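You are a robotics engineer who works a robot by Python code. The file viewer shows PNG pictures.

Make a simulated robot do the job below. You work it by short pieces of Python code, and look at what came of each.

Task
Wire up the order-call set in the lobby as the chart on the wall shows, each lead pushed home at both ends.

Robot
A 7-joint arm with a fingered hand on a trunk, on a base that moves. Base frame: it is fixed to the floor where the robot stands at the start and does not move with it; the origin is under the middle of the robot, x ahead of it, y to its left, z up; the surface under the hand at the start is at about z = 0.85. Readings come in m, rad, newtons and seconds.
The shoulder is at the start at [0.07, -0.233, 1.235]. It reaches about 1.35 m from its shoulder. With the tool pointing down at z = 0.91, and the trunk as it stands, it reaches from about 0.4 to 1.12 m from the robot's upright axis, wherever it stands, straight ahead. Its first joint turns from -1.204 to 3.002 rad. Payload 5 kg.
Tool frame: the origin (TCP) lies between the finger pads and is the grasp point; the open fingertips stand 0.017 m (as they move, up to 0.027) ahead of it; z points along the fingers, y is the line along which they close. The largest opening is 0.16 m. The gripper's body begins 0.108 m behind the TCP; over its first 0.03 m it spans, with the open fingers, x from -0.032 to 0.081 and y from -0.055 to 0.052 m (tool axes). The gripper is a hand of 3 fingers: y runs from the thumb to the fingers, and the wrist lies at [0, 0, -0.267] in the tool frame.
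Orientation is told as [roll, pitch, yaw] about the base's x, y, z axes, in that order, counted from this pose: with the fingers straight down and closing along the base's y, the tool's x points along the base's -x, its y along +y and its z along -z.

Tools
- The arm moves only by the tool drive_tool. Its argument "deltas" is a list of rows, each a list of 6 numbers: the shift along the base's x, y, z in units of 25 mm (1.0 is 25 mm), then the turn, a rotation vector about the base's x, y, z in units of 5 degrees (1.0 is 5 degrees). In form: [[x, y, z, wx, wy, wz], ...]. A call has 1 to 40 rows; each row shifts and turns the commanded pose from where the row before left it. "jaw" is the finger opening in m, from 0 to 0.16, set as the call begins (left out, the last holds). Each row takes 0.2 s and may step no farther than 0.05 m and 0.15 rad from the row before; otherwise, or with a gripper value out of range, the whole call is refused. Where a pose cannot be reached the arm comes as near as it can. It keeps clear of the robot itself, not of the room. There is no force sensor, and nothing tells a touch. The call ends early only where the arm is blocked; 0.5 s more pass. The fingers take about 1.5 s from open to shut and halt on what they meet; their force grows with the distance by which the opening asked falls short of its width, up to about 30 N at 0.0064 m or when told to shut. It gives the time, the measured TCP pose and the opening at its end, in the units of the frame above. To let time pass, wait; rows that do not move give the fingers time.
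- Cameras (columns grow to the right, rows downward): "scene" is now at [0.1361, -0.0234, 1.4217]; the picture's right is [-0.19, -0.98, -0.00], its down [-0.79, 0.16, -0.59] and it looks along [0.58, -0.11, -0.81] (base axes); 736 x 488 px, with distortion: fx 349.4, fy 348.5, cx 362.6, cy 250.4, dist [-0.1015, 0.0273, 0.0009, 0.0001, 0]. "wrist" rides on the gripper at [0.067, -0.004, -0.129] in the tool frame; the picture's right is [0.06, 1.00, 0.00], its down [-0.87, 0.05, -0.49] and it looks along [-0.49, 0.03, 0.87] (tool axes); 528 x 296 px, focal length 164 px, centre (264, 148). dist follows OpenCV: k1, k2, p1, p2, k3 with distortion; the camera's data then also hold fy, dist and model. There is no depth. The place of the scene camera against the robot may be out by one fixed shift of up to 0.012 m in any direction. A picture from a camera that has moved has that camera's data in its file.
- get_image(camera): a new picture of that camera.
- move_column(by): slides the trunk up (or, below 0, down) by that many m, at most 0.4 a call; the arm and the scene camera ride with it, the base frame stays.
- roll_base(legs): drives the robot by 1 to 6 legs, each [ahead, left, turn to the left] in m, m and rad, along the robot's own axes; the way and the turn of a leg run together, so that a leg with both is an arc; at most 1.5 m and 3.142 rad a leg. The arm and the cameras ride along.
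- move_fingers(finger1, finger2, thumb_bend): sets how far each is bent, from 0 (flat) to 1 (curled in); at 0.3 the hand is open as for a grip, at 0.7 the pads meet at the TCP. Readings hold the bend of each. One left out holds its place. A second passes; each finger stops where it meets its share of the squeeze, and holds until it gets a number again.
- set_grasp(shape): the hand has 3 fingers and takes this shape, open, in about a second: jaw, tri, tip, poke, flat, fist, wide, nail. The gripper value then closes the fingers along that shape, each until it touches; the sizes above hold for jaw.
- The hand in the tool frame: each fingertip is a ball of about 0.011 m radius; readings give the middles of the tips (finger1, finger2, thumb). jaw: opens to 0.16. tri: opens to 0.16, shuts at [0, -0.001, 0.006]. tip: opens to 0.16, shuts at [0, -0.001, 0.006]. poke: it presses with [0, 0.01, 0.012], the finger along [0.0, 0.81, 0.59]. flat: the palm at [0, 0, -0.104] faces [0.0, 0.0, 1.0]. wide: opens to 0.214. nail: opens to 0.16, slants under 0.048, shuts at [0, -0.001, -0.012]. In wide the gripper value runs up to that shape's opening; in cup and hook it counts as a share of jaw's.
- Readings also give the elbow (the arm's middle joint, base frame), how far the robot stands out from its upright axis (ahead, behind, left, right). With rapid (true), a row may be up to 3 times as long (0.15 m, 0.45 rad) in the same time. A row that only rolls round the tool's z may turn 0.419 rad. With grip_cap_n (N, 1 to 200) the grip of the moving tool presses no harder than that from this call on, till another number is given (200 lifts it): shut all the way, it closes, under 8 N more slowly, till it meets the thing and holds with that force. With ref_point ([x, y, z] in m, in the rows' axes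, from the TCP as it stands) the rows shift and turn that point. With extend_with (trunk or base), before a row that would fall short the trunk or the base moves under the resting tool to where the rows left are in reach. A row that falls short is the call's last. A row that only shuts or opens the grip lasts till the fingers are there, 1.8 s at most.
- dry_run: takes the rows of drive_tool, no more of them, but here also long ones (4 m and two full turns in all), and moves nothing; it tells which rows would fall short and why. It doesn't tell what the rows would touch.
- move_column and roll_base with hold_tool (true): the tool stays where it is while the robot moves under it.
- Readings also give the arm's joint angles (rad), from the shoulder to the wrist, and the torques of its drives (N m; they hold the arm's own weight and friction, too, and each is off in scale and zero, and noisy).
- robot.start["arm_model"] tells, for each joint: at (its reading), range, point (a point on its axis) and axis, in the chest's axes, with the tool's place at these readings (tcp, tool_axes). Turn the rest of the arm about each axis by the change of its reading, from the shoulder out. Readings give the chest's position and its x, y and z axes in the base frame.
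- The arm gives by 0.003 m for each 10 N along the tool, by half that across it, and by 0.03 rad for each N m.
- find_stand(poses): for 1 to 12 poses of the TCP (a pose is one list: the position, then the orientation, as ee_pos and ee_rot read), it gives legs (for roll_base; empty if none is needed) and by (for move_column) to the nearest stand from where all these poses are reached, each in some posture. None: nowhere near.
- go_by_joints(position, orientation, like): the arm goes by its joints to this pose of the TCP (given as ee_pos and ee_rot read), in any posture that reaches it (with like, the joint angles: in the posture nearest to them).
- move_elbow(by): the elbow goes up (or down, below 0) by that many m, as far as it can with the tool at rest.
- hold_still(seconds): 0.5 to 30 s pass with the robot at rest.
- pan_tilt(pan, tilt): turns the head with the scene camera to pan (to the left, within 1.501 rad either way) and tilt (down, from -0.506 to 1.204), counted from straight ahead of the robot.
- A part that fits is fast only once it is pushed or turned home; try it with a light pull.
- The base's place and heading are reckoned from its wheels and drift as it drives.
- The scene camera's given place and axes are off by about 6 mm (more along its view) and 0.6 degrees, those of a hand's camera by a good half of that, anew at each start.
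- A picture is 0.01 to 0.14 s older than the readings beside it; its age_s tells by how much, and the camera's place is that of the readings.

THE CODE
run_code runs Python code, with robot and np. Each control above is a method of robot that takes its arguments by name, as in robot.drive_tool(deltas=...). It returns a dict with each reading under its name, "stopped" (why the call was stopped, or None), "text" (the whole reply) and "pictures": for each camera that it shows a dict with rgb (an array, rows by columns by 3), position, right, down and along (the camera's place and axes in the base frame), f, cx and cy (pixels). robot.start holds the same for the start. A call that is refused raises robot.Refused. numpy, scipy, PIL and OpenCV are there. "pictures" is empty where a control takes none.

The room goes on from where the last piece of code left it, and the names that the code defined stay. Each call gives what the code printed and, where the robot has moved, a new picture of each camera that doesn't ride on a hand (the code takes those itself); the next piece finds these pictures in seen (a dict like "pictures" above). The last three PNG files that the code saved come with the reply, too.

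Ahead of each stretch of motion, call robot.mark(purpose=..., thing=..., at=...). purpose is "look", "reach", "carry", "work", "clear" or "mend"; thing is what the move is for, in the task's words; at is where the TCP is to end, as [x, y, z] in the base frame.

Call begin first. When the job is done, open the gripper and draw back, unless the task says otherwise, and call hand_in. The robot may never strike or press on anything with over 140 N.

Request:
begin()

```text
The code runs in /workdir/runs/start0.
clock: 0.0
ee_pos: [0.5886, -0.5435, 1.1242]
ee_rot: [0.001, 0.002, 0.001]
finger_gap: 0.1598
shape: jaw
bend: [0.3, 0.3, 0.3]
fingertips: [[0.0149, 0.0897, 0.0069], [-0.0148, 0.0904, 0.0069], [-0.0002, -0.0925, 0.0056]]
joint angles: [-0.171, 2.332, 0.11, 2.028, -1.091, 0.602, 0.721]
joint torques: [22.73, 33.59, 12.74, -13.01, 0.13, 0.61, 0.14]
elbow: [0.1724, -0.6398, 1.6128]
trunk travel left (down, up): [-0.625, 0.315]
robot x, y, heading: [-0.0009, -0.003, 0.001]
stands out: [0.652, 0.28, 0.28, 0.745]
chest position: [0.003, -0.0061, 1.2349]
chest axes: [[1.0, 0.0, -0.0027], [0.0, 1.0, 0.0052], [0.0027, -0.0052, 1.0]]
head pan, tilt: [-0.192, 0.941]
at 0 s; pictures: scene
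```

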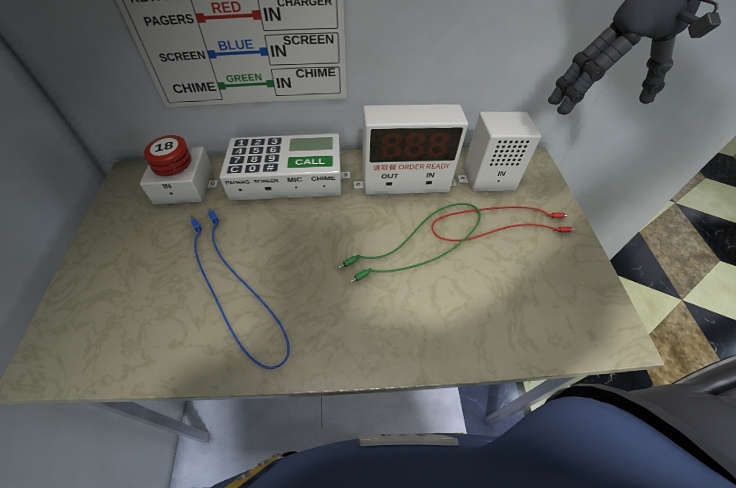

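```python
import json
from PIL import Image
print(robot.start.keys())
for k,v in robot.start.items():
    if k not in('pictures','text'): print(k,v)
p=robot.start['pictures']['scene']
print({k:v for k,v in p.items() if k!='rgb'})
Image.fromarray(p['rgb']).crop((120,0,600,300)).resize((1920,1200),Image.LANCZOS).save('a.png')
w=robot.get_image(camera='wrist')
print(w['text'])
pw=w['pictures']['wrist']
print({k:v for k,v in pw.items() if k!='rgb'})
Image.fromarray(pw['rgb']).resize((1584,888),Image.LANCZOS).save('w.png')
```

```text
dict_keys(['stopped', 'text', 'clock', 'ee_pos', 'ee_rot', 'finger_gap', 'shape', 'bend', 'fingertips', 'joint angles', 'joint torques', 'elbow', 'trunk travel left (down, up)', 'robot x, y, heading', 'stands out', 'chest position', 'chest axes', 'head pan, tilt', 'pictures', 'arm_model'])
stopped None
clock 0.0
ee_pos [0.5886, -0.5435, 1.1242]
ee_rot [0.001, 0.002, 0.001]
finger_gap 0.1598
shape jaw
bend [0.3, 0.3, 0.3]
fingertips [[0.0149, 0.0897, 0.0069], [-0.0148, 0.0904, 0.0069], [-0.0002, -0.0925, 0.0056]]
joint angles [-0.171, 2.332, 0.11, 2.028, -1.091, 0.602, 0.721]
joint torques [22.73, 33.59, 12.74, -13.01, 0.13, 0.61, 0.14]
elbow [0.1724, -0.6398, 1.6128]
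trunk travel left (down, up) [-0.625, 0.315]
robot x, y, heading [-0.0009, -0.003, 0.001]
stands out [0.652, 0.28, 0.28, 0.745]
chest position [0.003, -0.0061, 1.2349]
chest axes [[1.0, 0.0, -0.0027], [0.0, 1.0, 0.0052], [0.0027, -0.0052, 1.0]]
head pan, tilt [-0.192, 0.941]
arm_model {'at': [-0.17052, 2.33159, 0.10996, 2.0272, -1.09083, 0.60249, 0.72152], 'range': [[-1.15192, 2.96706], [-0.40143, 2.56563], [-2.56563, 2.56563], [0.03491, 2.51327], [-1.46608, 1.46608], [-2.00713, 2.00713], [-3.00197, 3.00197]], 'point': [[0.0667, -0.1388, 0.0014], [0.0667, -0.2267, 0.0019], [0.0861, -0.3482, 0.1171], [0.1688, -0.6286, 0.3825], [0.5459, -0.4884, 0.2428], [0.5815, -0.5293, 0.1657], [0.5817, -0.5298, 0.1107]], 'axis': [[0.0, -1.0, 0.0052], [-0.986, 0.0009, 0.167], [0.1152, -0.7207, 0.6836], [0.0121, 0.6892, 0.7245], [0.5412, -0.6138, 0.5748], [0.7514, 0.6599, -0.0028], [0.0044, -0.0093, -0.9999]], 'slides': [False, False, False, False, False, False, False], 'tcp': [0.5826, -0.5317, -0.101], 'tool_axes': [[-1.0, 0.0007, -0.0044], [0.0008, 1.0, -0.0093], [0.0044, -0.0093, -0.9999]]}
{'position': array([ 0.1361, -0.0234,  1.4217]), 'right': array([-0.191 , -0.9816, -0.0046]), 'down': array([-0.7943,  0.1573, -0.5868]), 'along': array([ 0.5767, -0.1084, -0.8097]), 'f': 349.4, 'cx': 362.6, 'cy': 250.4, 'fy': 348.5, 'dist': array([-1.015e-01,  2.730e-02,  9.000e-04,  1.000e-04,  0.000e+00]), 'model': 'radial', 'age_s': 0.082}
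taken
{'position': array([ 0.5221, -0.5487,  1.2525]), 'right': array([-6.25e-02,  9.98e-01,  7.00e-04]), 'down': array([0.8699, 0.0542, 0.4902]), 'along': array([ 0.4892,  0.0312, -0.8716]), 'f': 163.6, 'cx': 264.0, 'cy': 148.0, 'age_s': 0.084}
at 0 s; pictures: a.png, w.png
```

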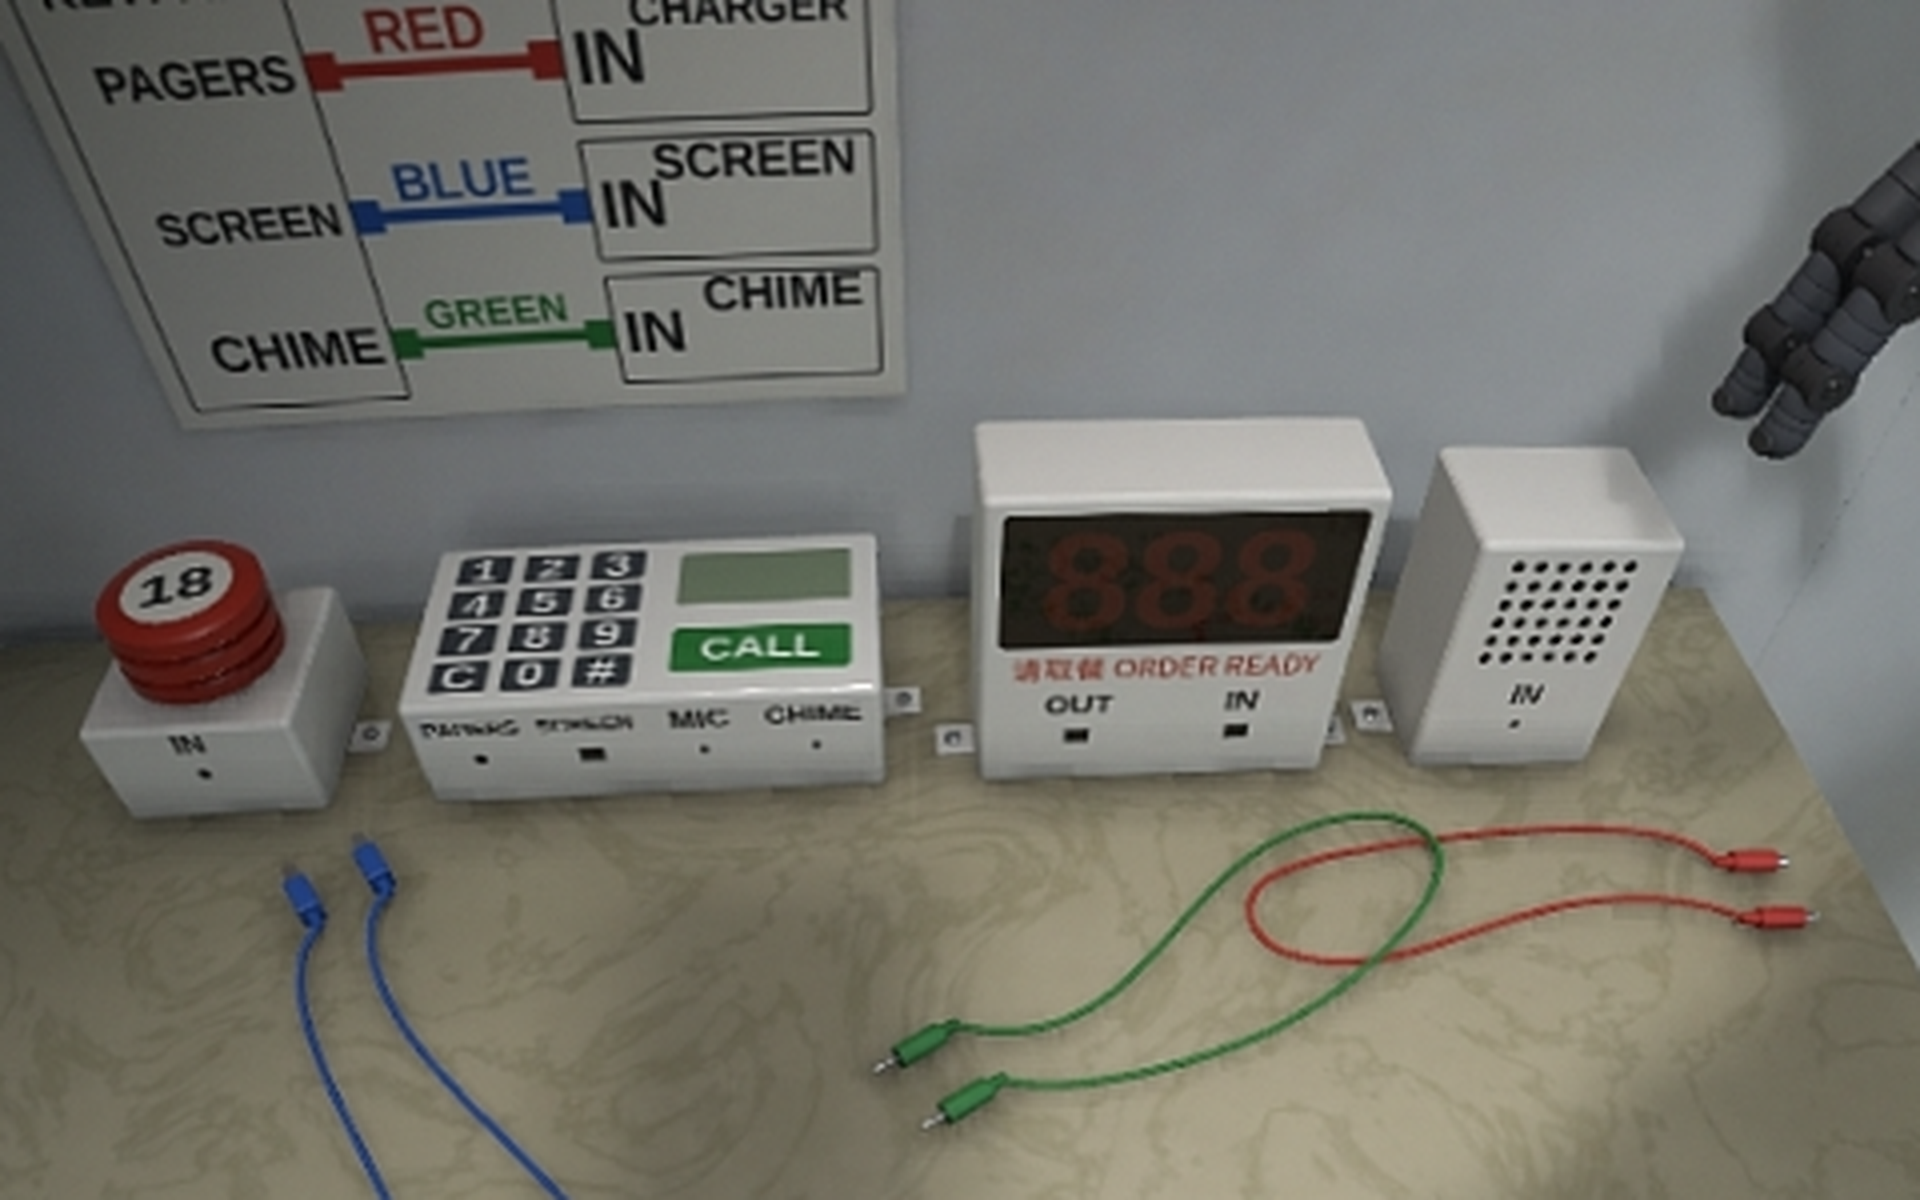

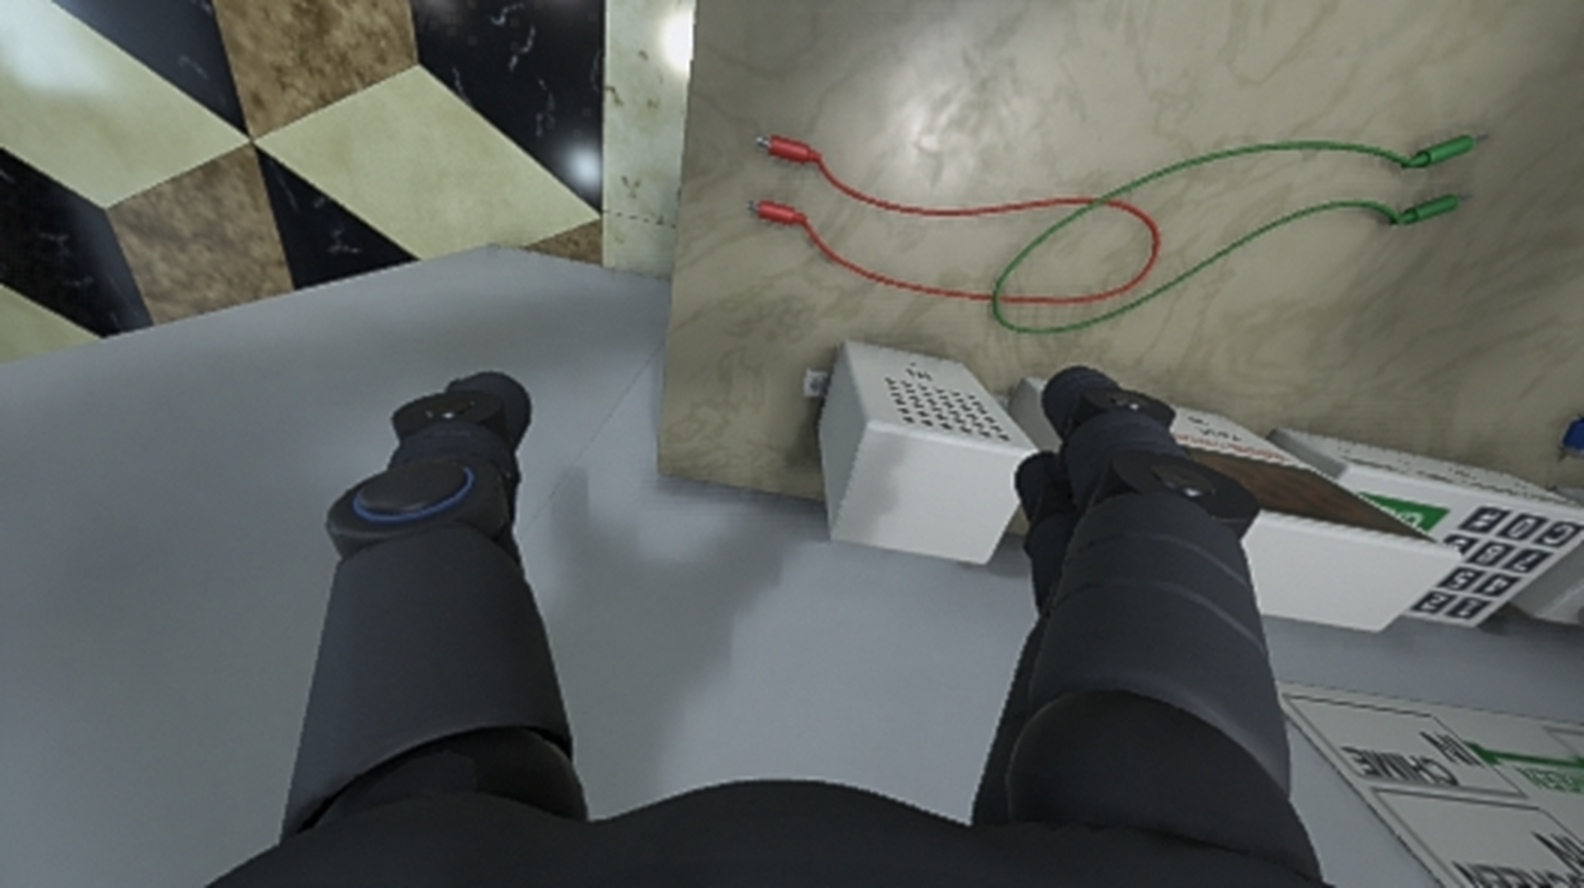

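```python
import pickle, cv2
PICS={}
PICS['s0']=robot.start['pictures']['scene']; PICS['w0']=pw
robot.mark(purpose='look',thing='chart on the wall',at=[0.5886,-0.5435,1.1242])
r=robot.pan_tilt(pan=0.1,tilt=0.55)
print(r['text'])
r=robot.get_image(camera='scene'); PICS['s1']=r['pictures']['scene']
print({k:v for k,v in PICS['s1'].items() if k!='rgb'})
Image.fromarray(PICS['s1']['rgb']).resize((1472,976),Image.LANCZOS).save('a.png')
```

```text
clock: 1.3
ee_pos: [0.5888, -0.5436, 1.1243]
ee_rot: [0.001, 0.002, 0.001]
finger_gap: 0.1598
shape: jaw
bend: [0.3, 0.3, 0.3]
fingertips: [[0.0149, 0.0897, 0.0069], [-0.0148, 0.0904, 0.0069], [-0.0002, -0.0925, 0.0056]]
joint angles: [-0.171, 2.332, 0.11, 2.026, -1.091, 0.604, 0.721]
joint torques: [22.91, 32.55, 12.44, -12.29, 0.08, 0.49, 0.15]
elbow: [0.1724, -0.6398, 1.6128]
trunk travel left (down, up): [-0.625, 0.315]
robot x, y, heading: [-0.0009, -0.003, 0.001]
stands out: [0.652, 0.28, 0.28, 0.745]
chest position: [0.003, -0.0061, 1.2349]
chest axes: [[1.0, 0.0, -0.0027], [0.0, 1.0, 0.0052], [0.0027, -0.0052, 1.0]]
head pan, tilt: [0.099, 0.55]
{'position': array([0.1584, 0.0029, 1.459 ]), 'right': array([ 0.1   , -0.995 , -0.0055]), 'down': array([-0.5226, -0.0479, -0.8512]), 'along': array([ 0.8467,  0.088 , -0.5247]), 'f': 349.4, 'cx': 362.6, 'cy': 250.4, 'fy': 348.5, 'dist': array([-1.015e-01,  2.730e-02,  9.000e-04,  1.000e-04,  0.000e+00]), 'model': 'radial', 'age_s': 0.081}
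at 1 s; pictures: scene, a.png
```

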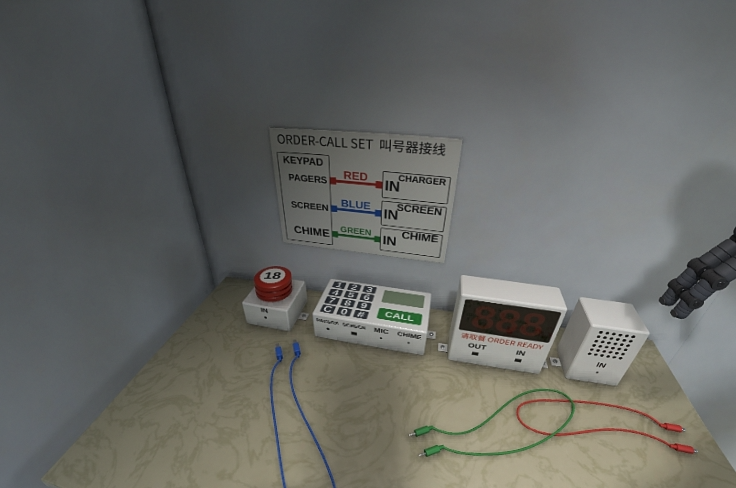

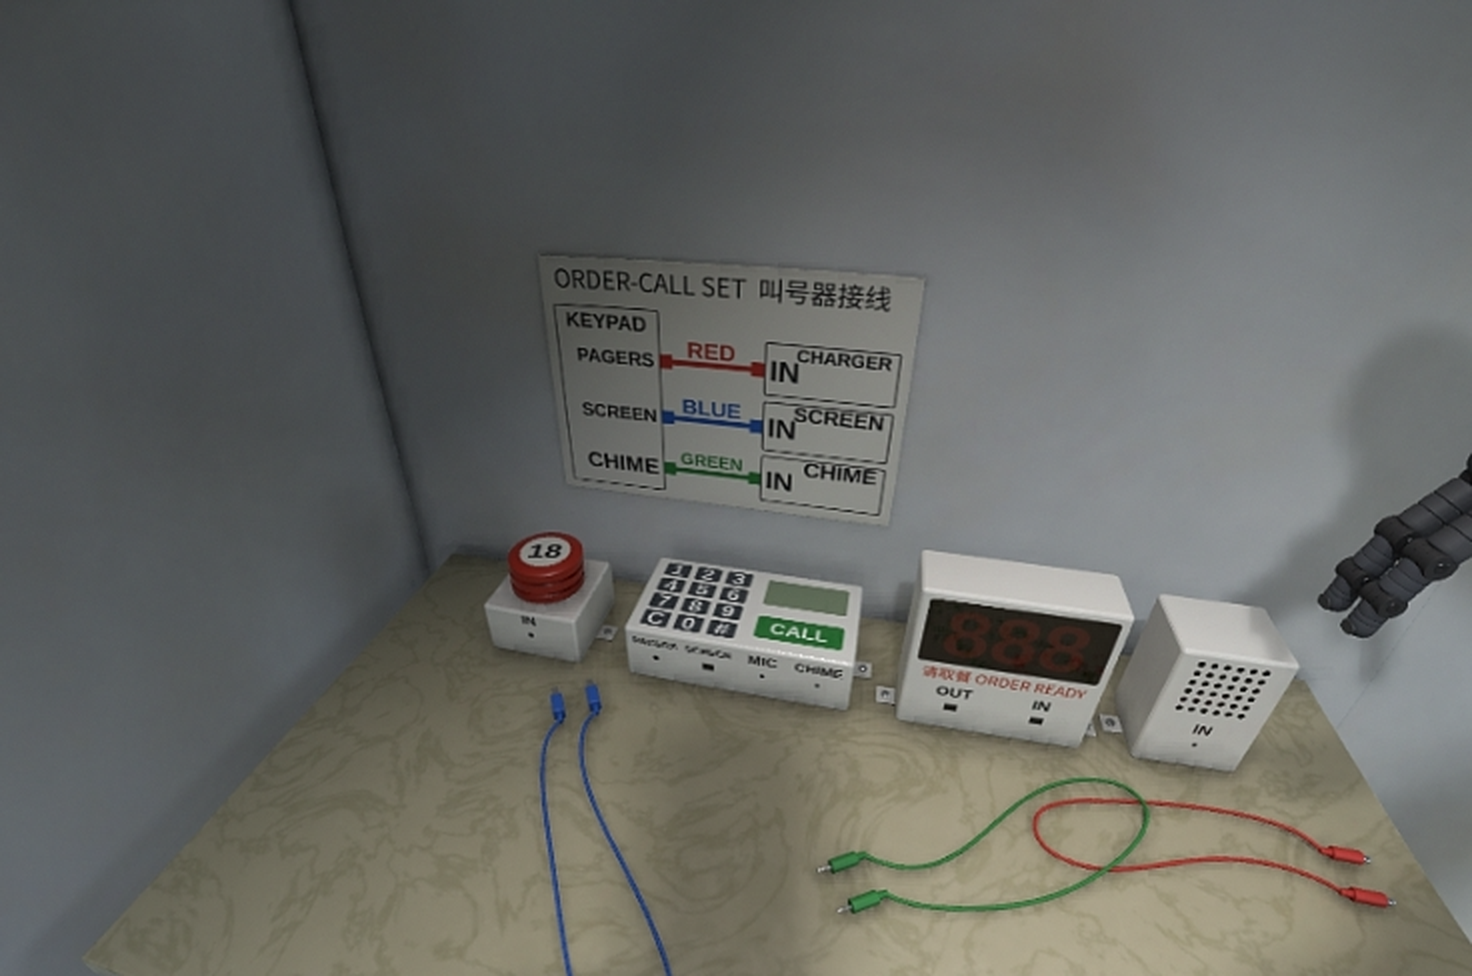

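```python
def K_of(p):
    return np.array([[p['f'],0,p['cx']],[0,p.get('fy',p['f']),p['cy']],[0,0,1.]])
def R_of(p):
    R=np.array([p['right'],p['down'],p['along']],float).T
    U,S,Vt=np.linalg.svd(R); return U@Vt
def ray(p,u,v):
    d=np.array(p['dist'],float) if 'dist' in p else np.zeros(5)
    xy=cv2.undistortPointsIter(np.array([[[u,v]]],float),K_of(p),d,None,None,(cv2.TERM_CRITERIA_COUNT|cv2.TERM_CRITERIA_EPS,50,1e-9))[0,0]
    r=R_of(p)@np.array([xy[0],xy[1],1.]); return np.array(p['position'],float),r/np.linalg.norm(r)
def onz(p,u,v,z):
    o,r=ray(p,u,v); return o+r*(z-o[2])/r[2]
def proj(p,P):
    P=np.atleast_2d(np.array(P,float)); d=np.array(p['dist'],float) if 'dist' in p else np.zeros(5)
    c=(P-np.array(p['position']))@R_of(p)
    uv,_=cv2.projectPoints(c,np.zeros(3),np.zeros(3),K_of(p),d); return uv[:,0]
def tri(obs):
    A=np.zeros((3,3));b=np.zeros(3)
    for p,u,v in obs:
        o,r=ray(p,u,v); M=np.eye(3)-np.outer(r,r); A+=M;b+=M@o
    X=np.linalg.solve(A,b)
    return X,[np.round(proj(p,X)[0]-[u,v],1) for p,u,v in obs]
from PIL import ImageDraw
def zoom(p,box,s,name,pts=None,grid=10,gain=1.0):
    rgb=p['rgb'] if isinstance(p,dict) else p
    if gain!=1: rgb=np.clip(rgb.astype(float)*gain,0,255).astype(np.uint8)
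    im=Image.fromarray(rgb).crop(box).resize(((box[2]-box[0])*s,(box[3]-box[1])*s),Image.BICUBIC)
    d=ImageDraw.Draw(im)
    if grid:
        for u in range((box[0]//grid+1)*grid,box[2],grid):
            X=(u-box[0]+.5)*s; d.line([X,0,X,8],fill=(255,255,0)); d.text((X+2,8),str(u),fill=(255,255,0))
        for v in range((box[1]//grid+1)*grid,box[3],grid):
            Y=(v-box[1]+.5)*s; d.line([0,Y,8,Y],fill=(255,255,0)); d.text((10,Y-5),str(v),fill=(255,255,0))
    if pts is not None:
        for u,v in pts:
            X=(u-box[0]+.5)*s;Y=(v-box[1]+.5)*s
            d.line([X-5,Y,X+5,Y],fill=(255,0,255)); d.line([X,Y-5,X,Y+5],fill=(255,0,255))
    if name: im.save(name)
    return im
np.set_printoptions(precision=4,suppress=True,linewidth=160)
s0=PICS['s0'];s1=PICS['s1'];w0=PICS['w0']
zoom(s0,(130,160,360,250),8,'a.png')
zoom(s0,(320,160,590,300),7,'b.png')
zoom(s1,(230,280,450,380),8,'c.png')
```

```text
at 1 s; pictures: a.png, b.png, c.png
```

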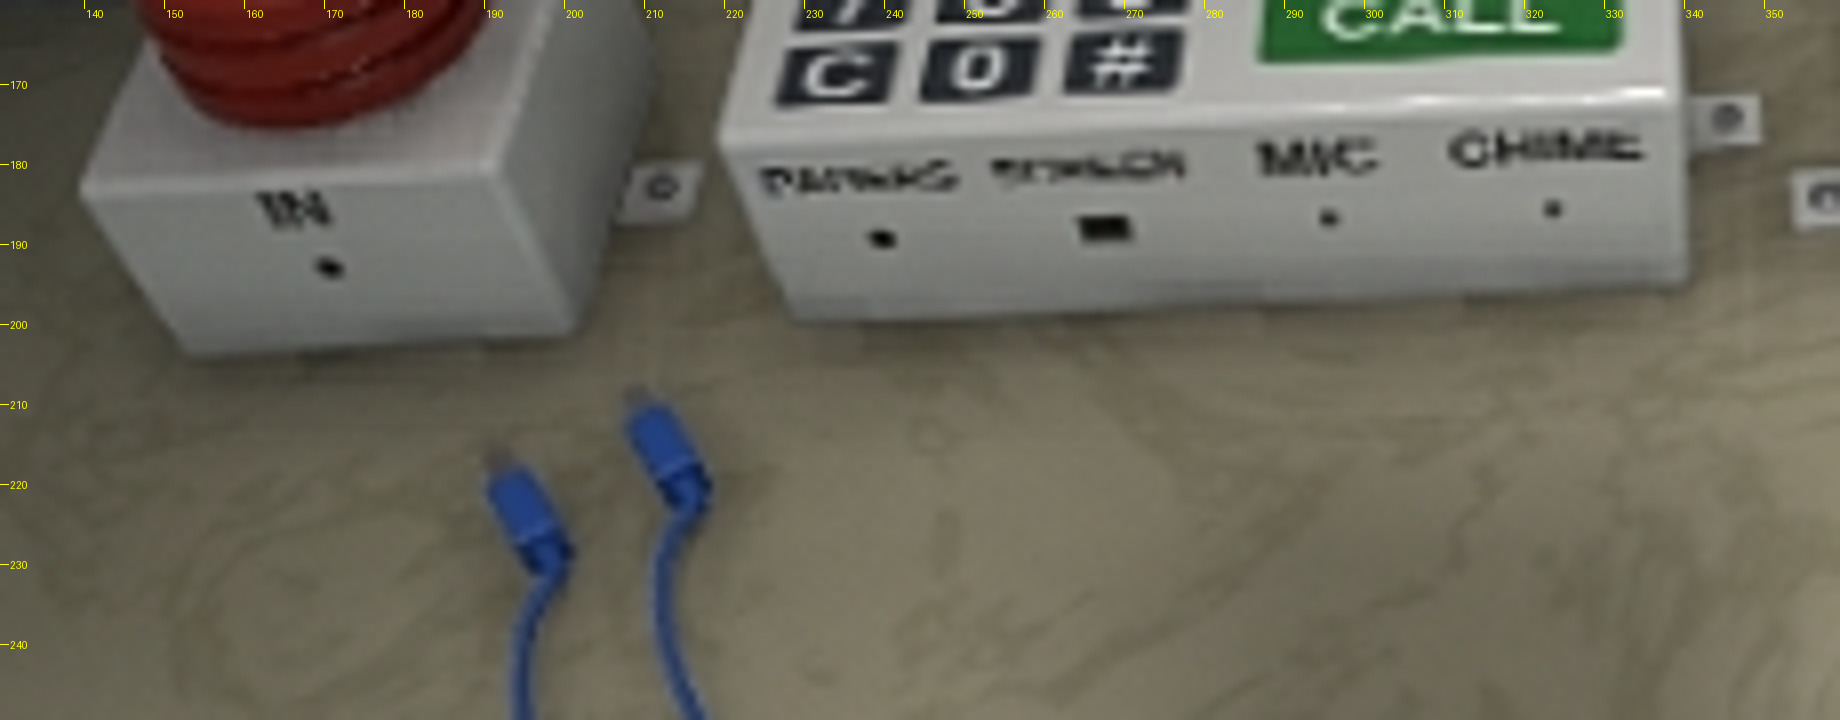

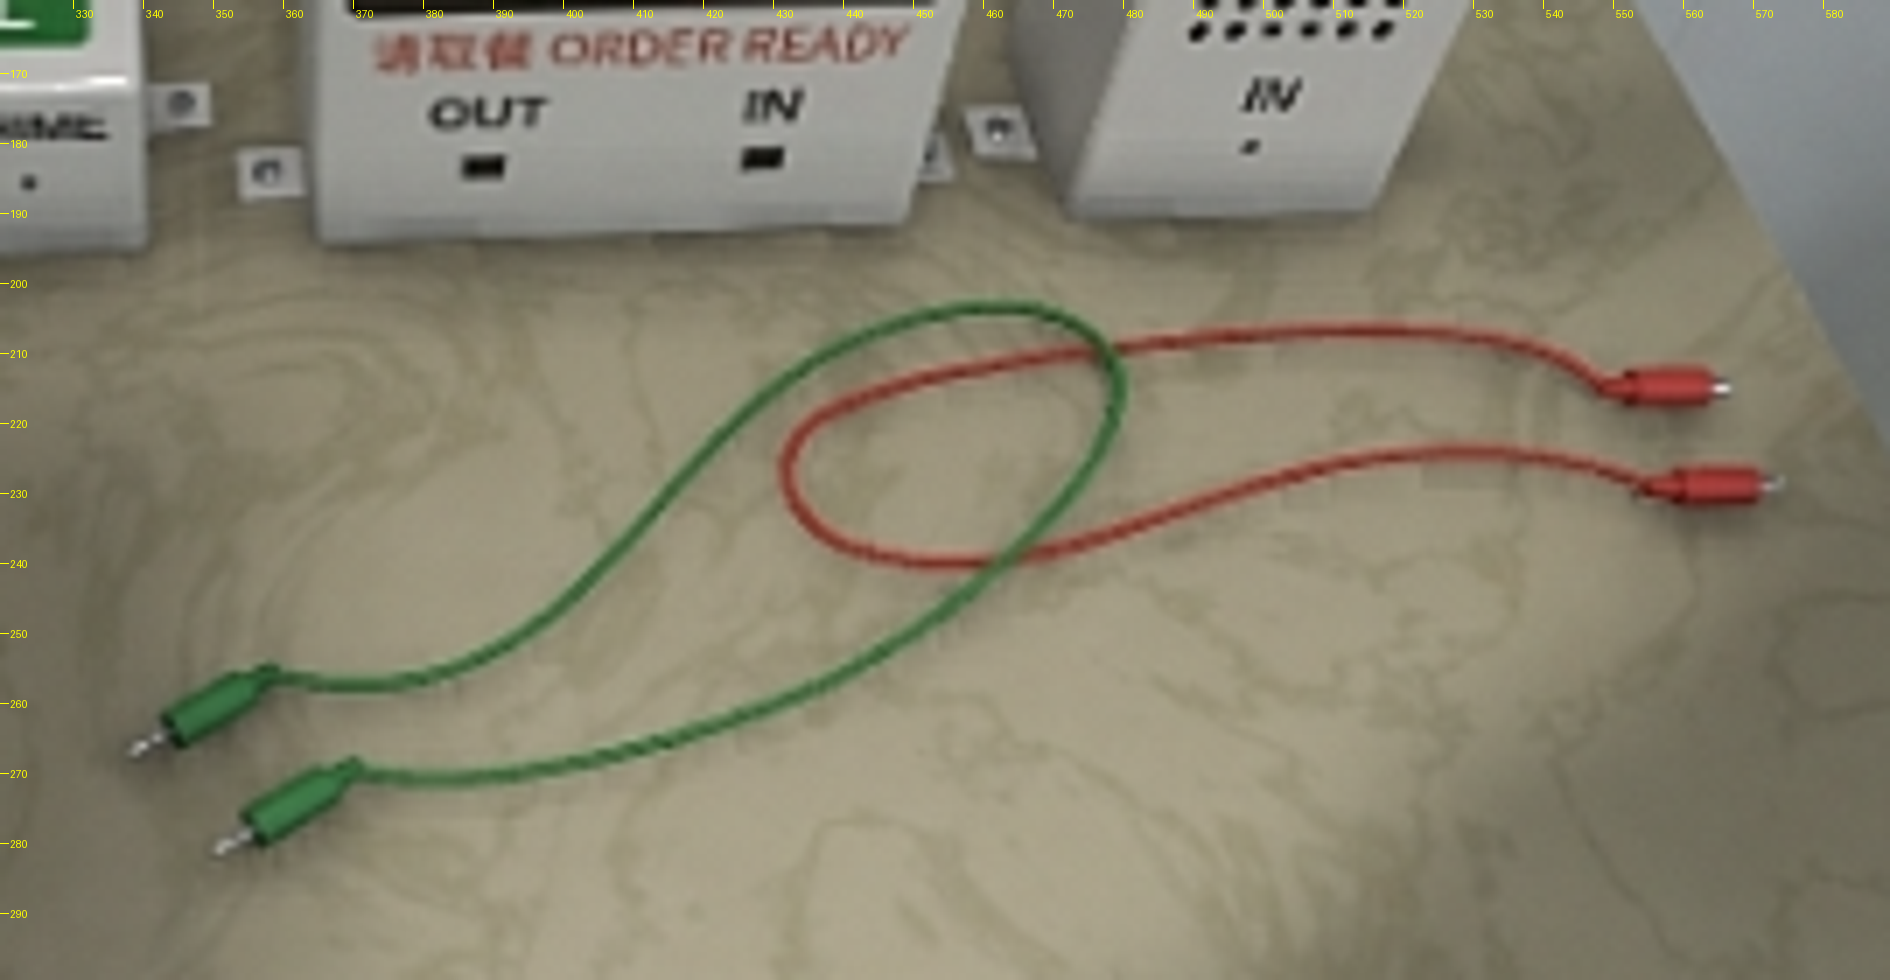

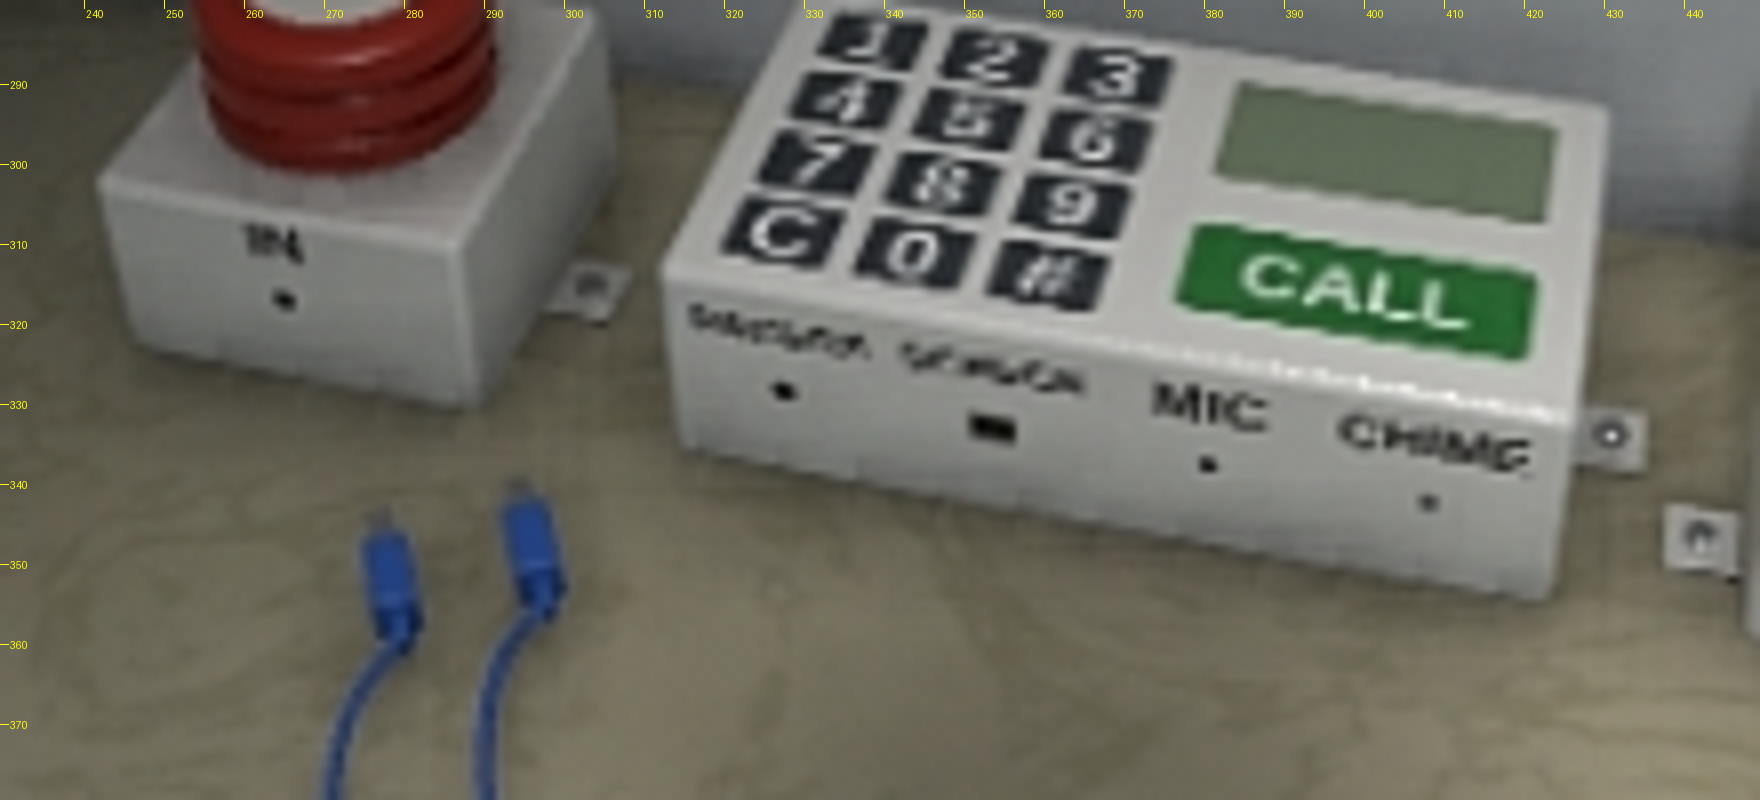

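```python
zoom(w0,(230,20,528,150),6,'a.png')
zoom(s1,(400,330,720,480),6,'b.png')
Z=0.85
for n,(u,v) in dict(chL=(152.5,203.5),chR=(201,201),kpL=(228.5,199.5),kpR=(340.3,195),scL=(365,194.3),scR=(447.5,191.3),cmL=(472,190.5),cmR=(514.5,190),tabFL=(0,403),tabFR=(664,365),tabBR=(545,148),tabBL=(114,162)).items():
    print(n,onz(s0,u,v,Z))
for n,(u,v) in dict(b1f=(192.3,218.5),b1r=(197.3,227.5),b2f=(210.5,210.8),b2r=(215,219.5),g1tip=(338.5,267),g1f=(344,263.8),g1r=(354,257.7),g2tip=(350.5,281),g2f=(356,278),g2r=(366.5,271.3),r1tip=(566.5,215),r1f=(564,214.8),r1r=(552,214.7),r2tip=(574,228.7),r2f=(571,228.7),r2r=(559,229)).items():
    print(n,onz(s0,u,v,Z+.007))
print(tri([(s0,170.6,192.8),(s1,265,316.9)]))
print(tri([(s0,239.7,189.2),(s1,327.4,328.2)]))
print(tri([(s0,267.6,188),(s1,353.5,333)]))
print(tri([(s0,323.5,185.6),(s1,407.9,342.2)]))
```

```text
chL [0.7731 0.3575 0.85  ]
chR [0.7557 0.2408 0.85  ]
kpL [0.7466 0.1762 0.85  ]
kpR [ 0.7077 -0.0798  0.85  ]
scL [ 0.6987 -0.1358  0.85  ]
scR [ 0.672 -0.326  0.85 ]
cmL [ 0.664  -0.3841  0.85  ]
cmR [ 0.6473 -0.486   0.85  ]
tabFL [0.3537 0.5491 0.85  ]
tabFR [ 0.2022 -0.564   0.85  ]
tabBR [ 0.7822 -0.6443  0.85  ]
tabBL [0.9594 0.4949 0.85  ]
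b1f [0.6968 0.2524 0.857 ]
b1r [0.6676 0.2386 0.857 ]
b2f [0.7118 0.213  0.857 ]
b2r [0.683  0.2011 0.857 ]
g1tip [ 0.5084 -0.0458  0.857 ]
g1f [ 0.5137 -0.0574  0.857 ]
g1r [ 0.5241 -0.079   0.857 ]
g2tip [ 0.4729 -0.0631  0.857 ]
g2f [ 0.4774 -0.0745  0.857 ]
g2r [ 0.4883 -0.0969  0.857 ]
r1tip [ 0.5462 -0.5638  0.857 ]
r1f [ 0.5479 -0.5582  0.857 ]
r1r [ 0.5532 -0.5305  0.857 ]
r2tip [ 0.5068 -0.5591  0.857 ]
r2f [ 0.5081 -0.5523  0.857 ]
r2r [ 0.5124 -0.5247  0.857 ]
(array([0.7763, 0.3093, 0.8691]), [array([-1.2,  0.8]), array([ 1.2, -0.5])])
(array([0.7601, 0.1493, 0.8623]), [array([-1. ,  0.7]), array([ 1. , -0.4])])
(array([0.7514, 0.085 , 0.8613]), [array([-1. ,  0.7]), array([ 1. , -0.4])])
(array([ 0.7389, -0.0433,  0.8555]), [array([-0.9,  0.6]), array([ 1. , -0.4])])
at 1 s; pictures: a.png, b.png
```

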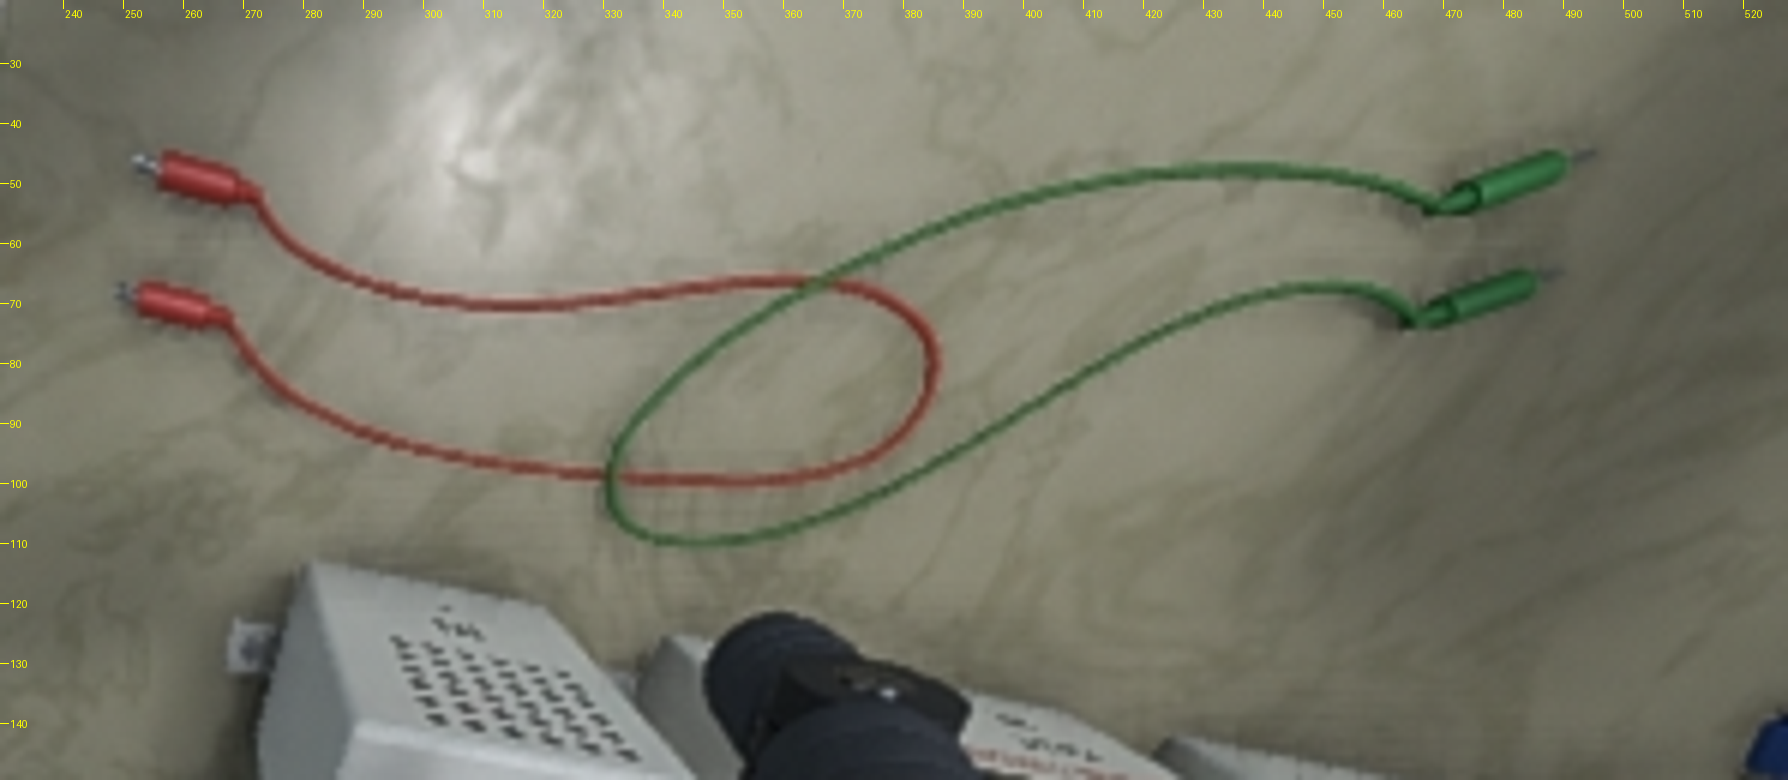

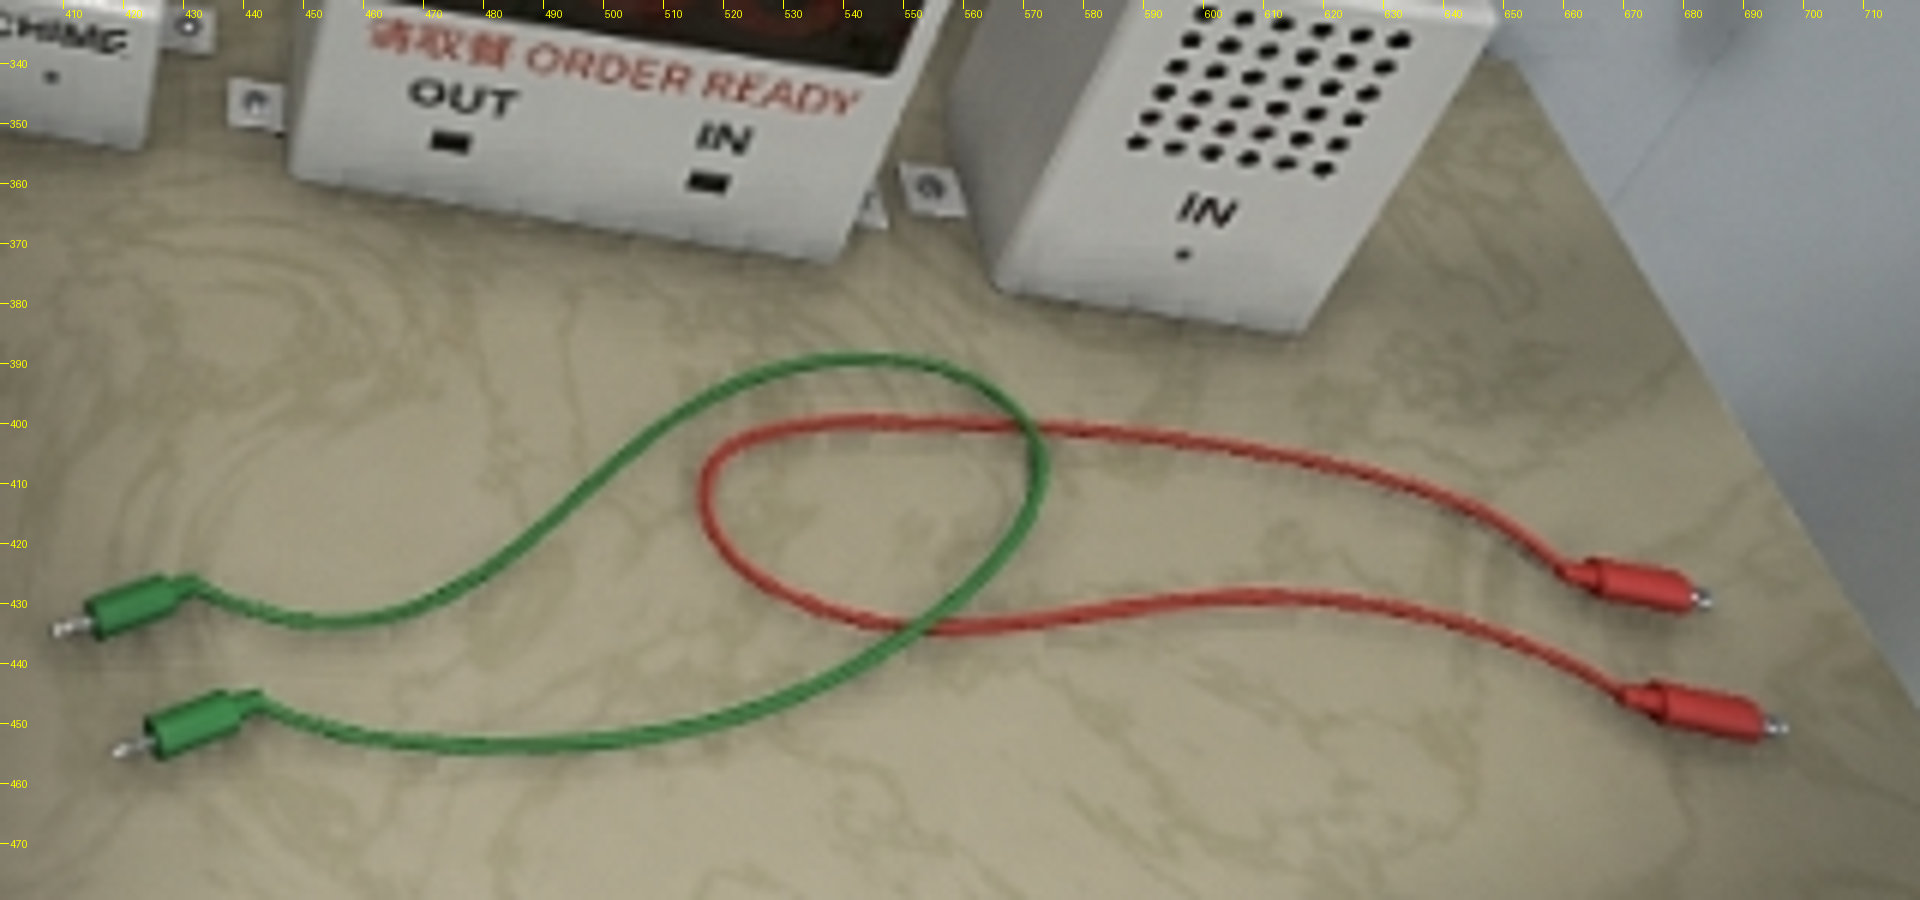

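```python
robot.mark(purpose='reach',thing='green lead plug',at=[0.52,-0.07,0.865])
r=robot.set_grasp(shape='tip'); print(r['text'])
r=robot.pan_tilt(pan=-0.35,tilt=0.85)
r=robot.get_image(camera='scene'); PICS['s2']=r['pictures']['scene']
w=robot.get_image(camera='wrist'); PICS['w1']=w['pictures']['wrist']
print(w.keys())
zoom(PICS['w1'],(0,0,528,296),3,'w.png',grid=50,gain=1.5)
zoom(PICS['s2'],(436,0,736,200),5,'a.png',grid=50,gain=1.5)
```

```text
clock: 2.2
ee_pos: [0.5888, -0.5436, 1.1243]
ee_rot: [0.001, 0.002, 0.001]
finger_gap: 0.1598
shape: tip
bend: [0.3, 0.3, 0.3]
fingertips: [[0.0149, 0.0897, 0.0069], [-0.0148, 0.0904, 0.0069], [-0.0002, -0.0925, 0.0056]]
joint angles: [-0.171, 2.332, 0.11, 2.026, -1.091, 0.604, 0.721]
joint torques: [22.01, 32.98, 12.97, -13.26, 0.03, 0.62, 0.08]
elbow: [0.1724, -0.6398, 1.6128]
trunk travel left (down, up): [-0.625, 0.315]
robot x, y, heading: [-0.0009, -0.003, 0.001]
stands out: [0.652, 0.28, 0.28, 0.745]
chest position: [0.003, -0.0061, 1.2349]
chest axes: [[1.0, 0.0, -0.0027], [0.0, 1.0, 0.0052], [0.0027, -0.0052, 1.0]]
head pan, tilt: [0.099, 0.55]
dict_keys(['stopped', 'text', 'taken', 'pictures'])
at 3 s; pictures: scene, w.png, a.png
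```

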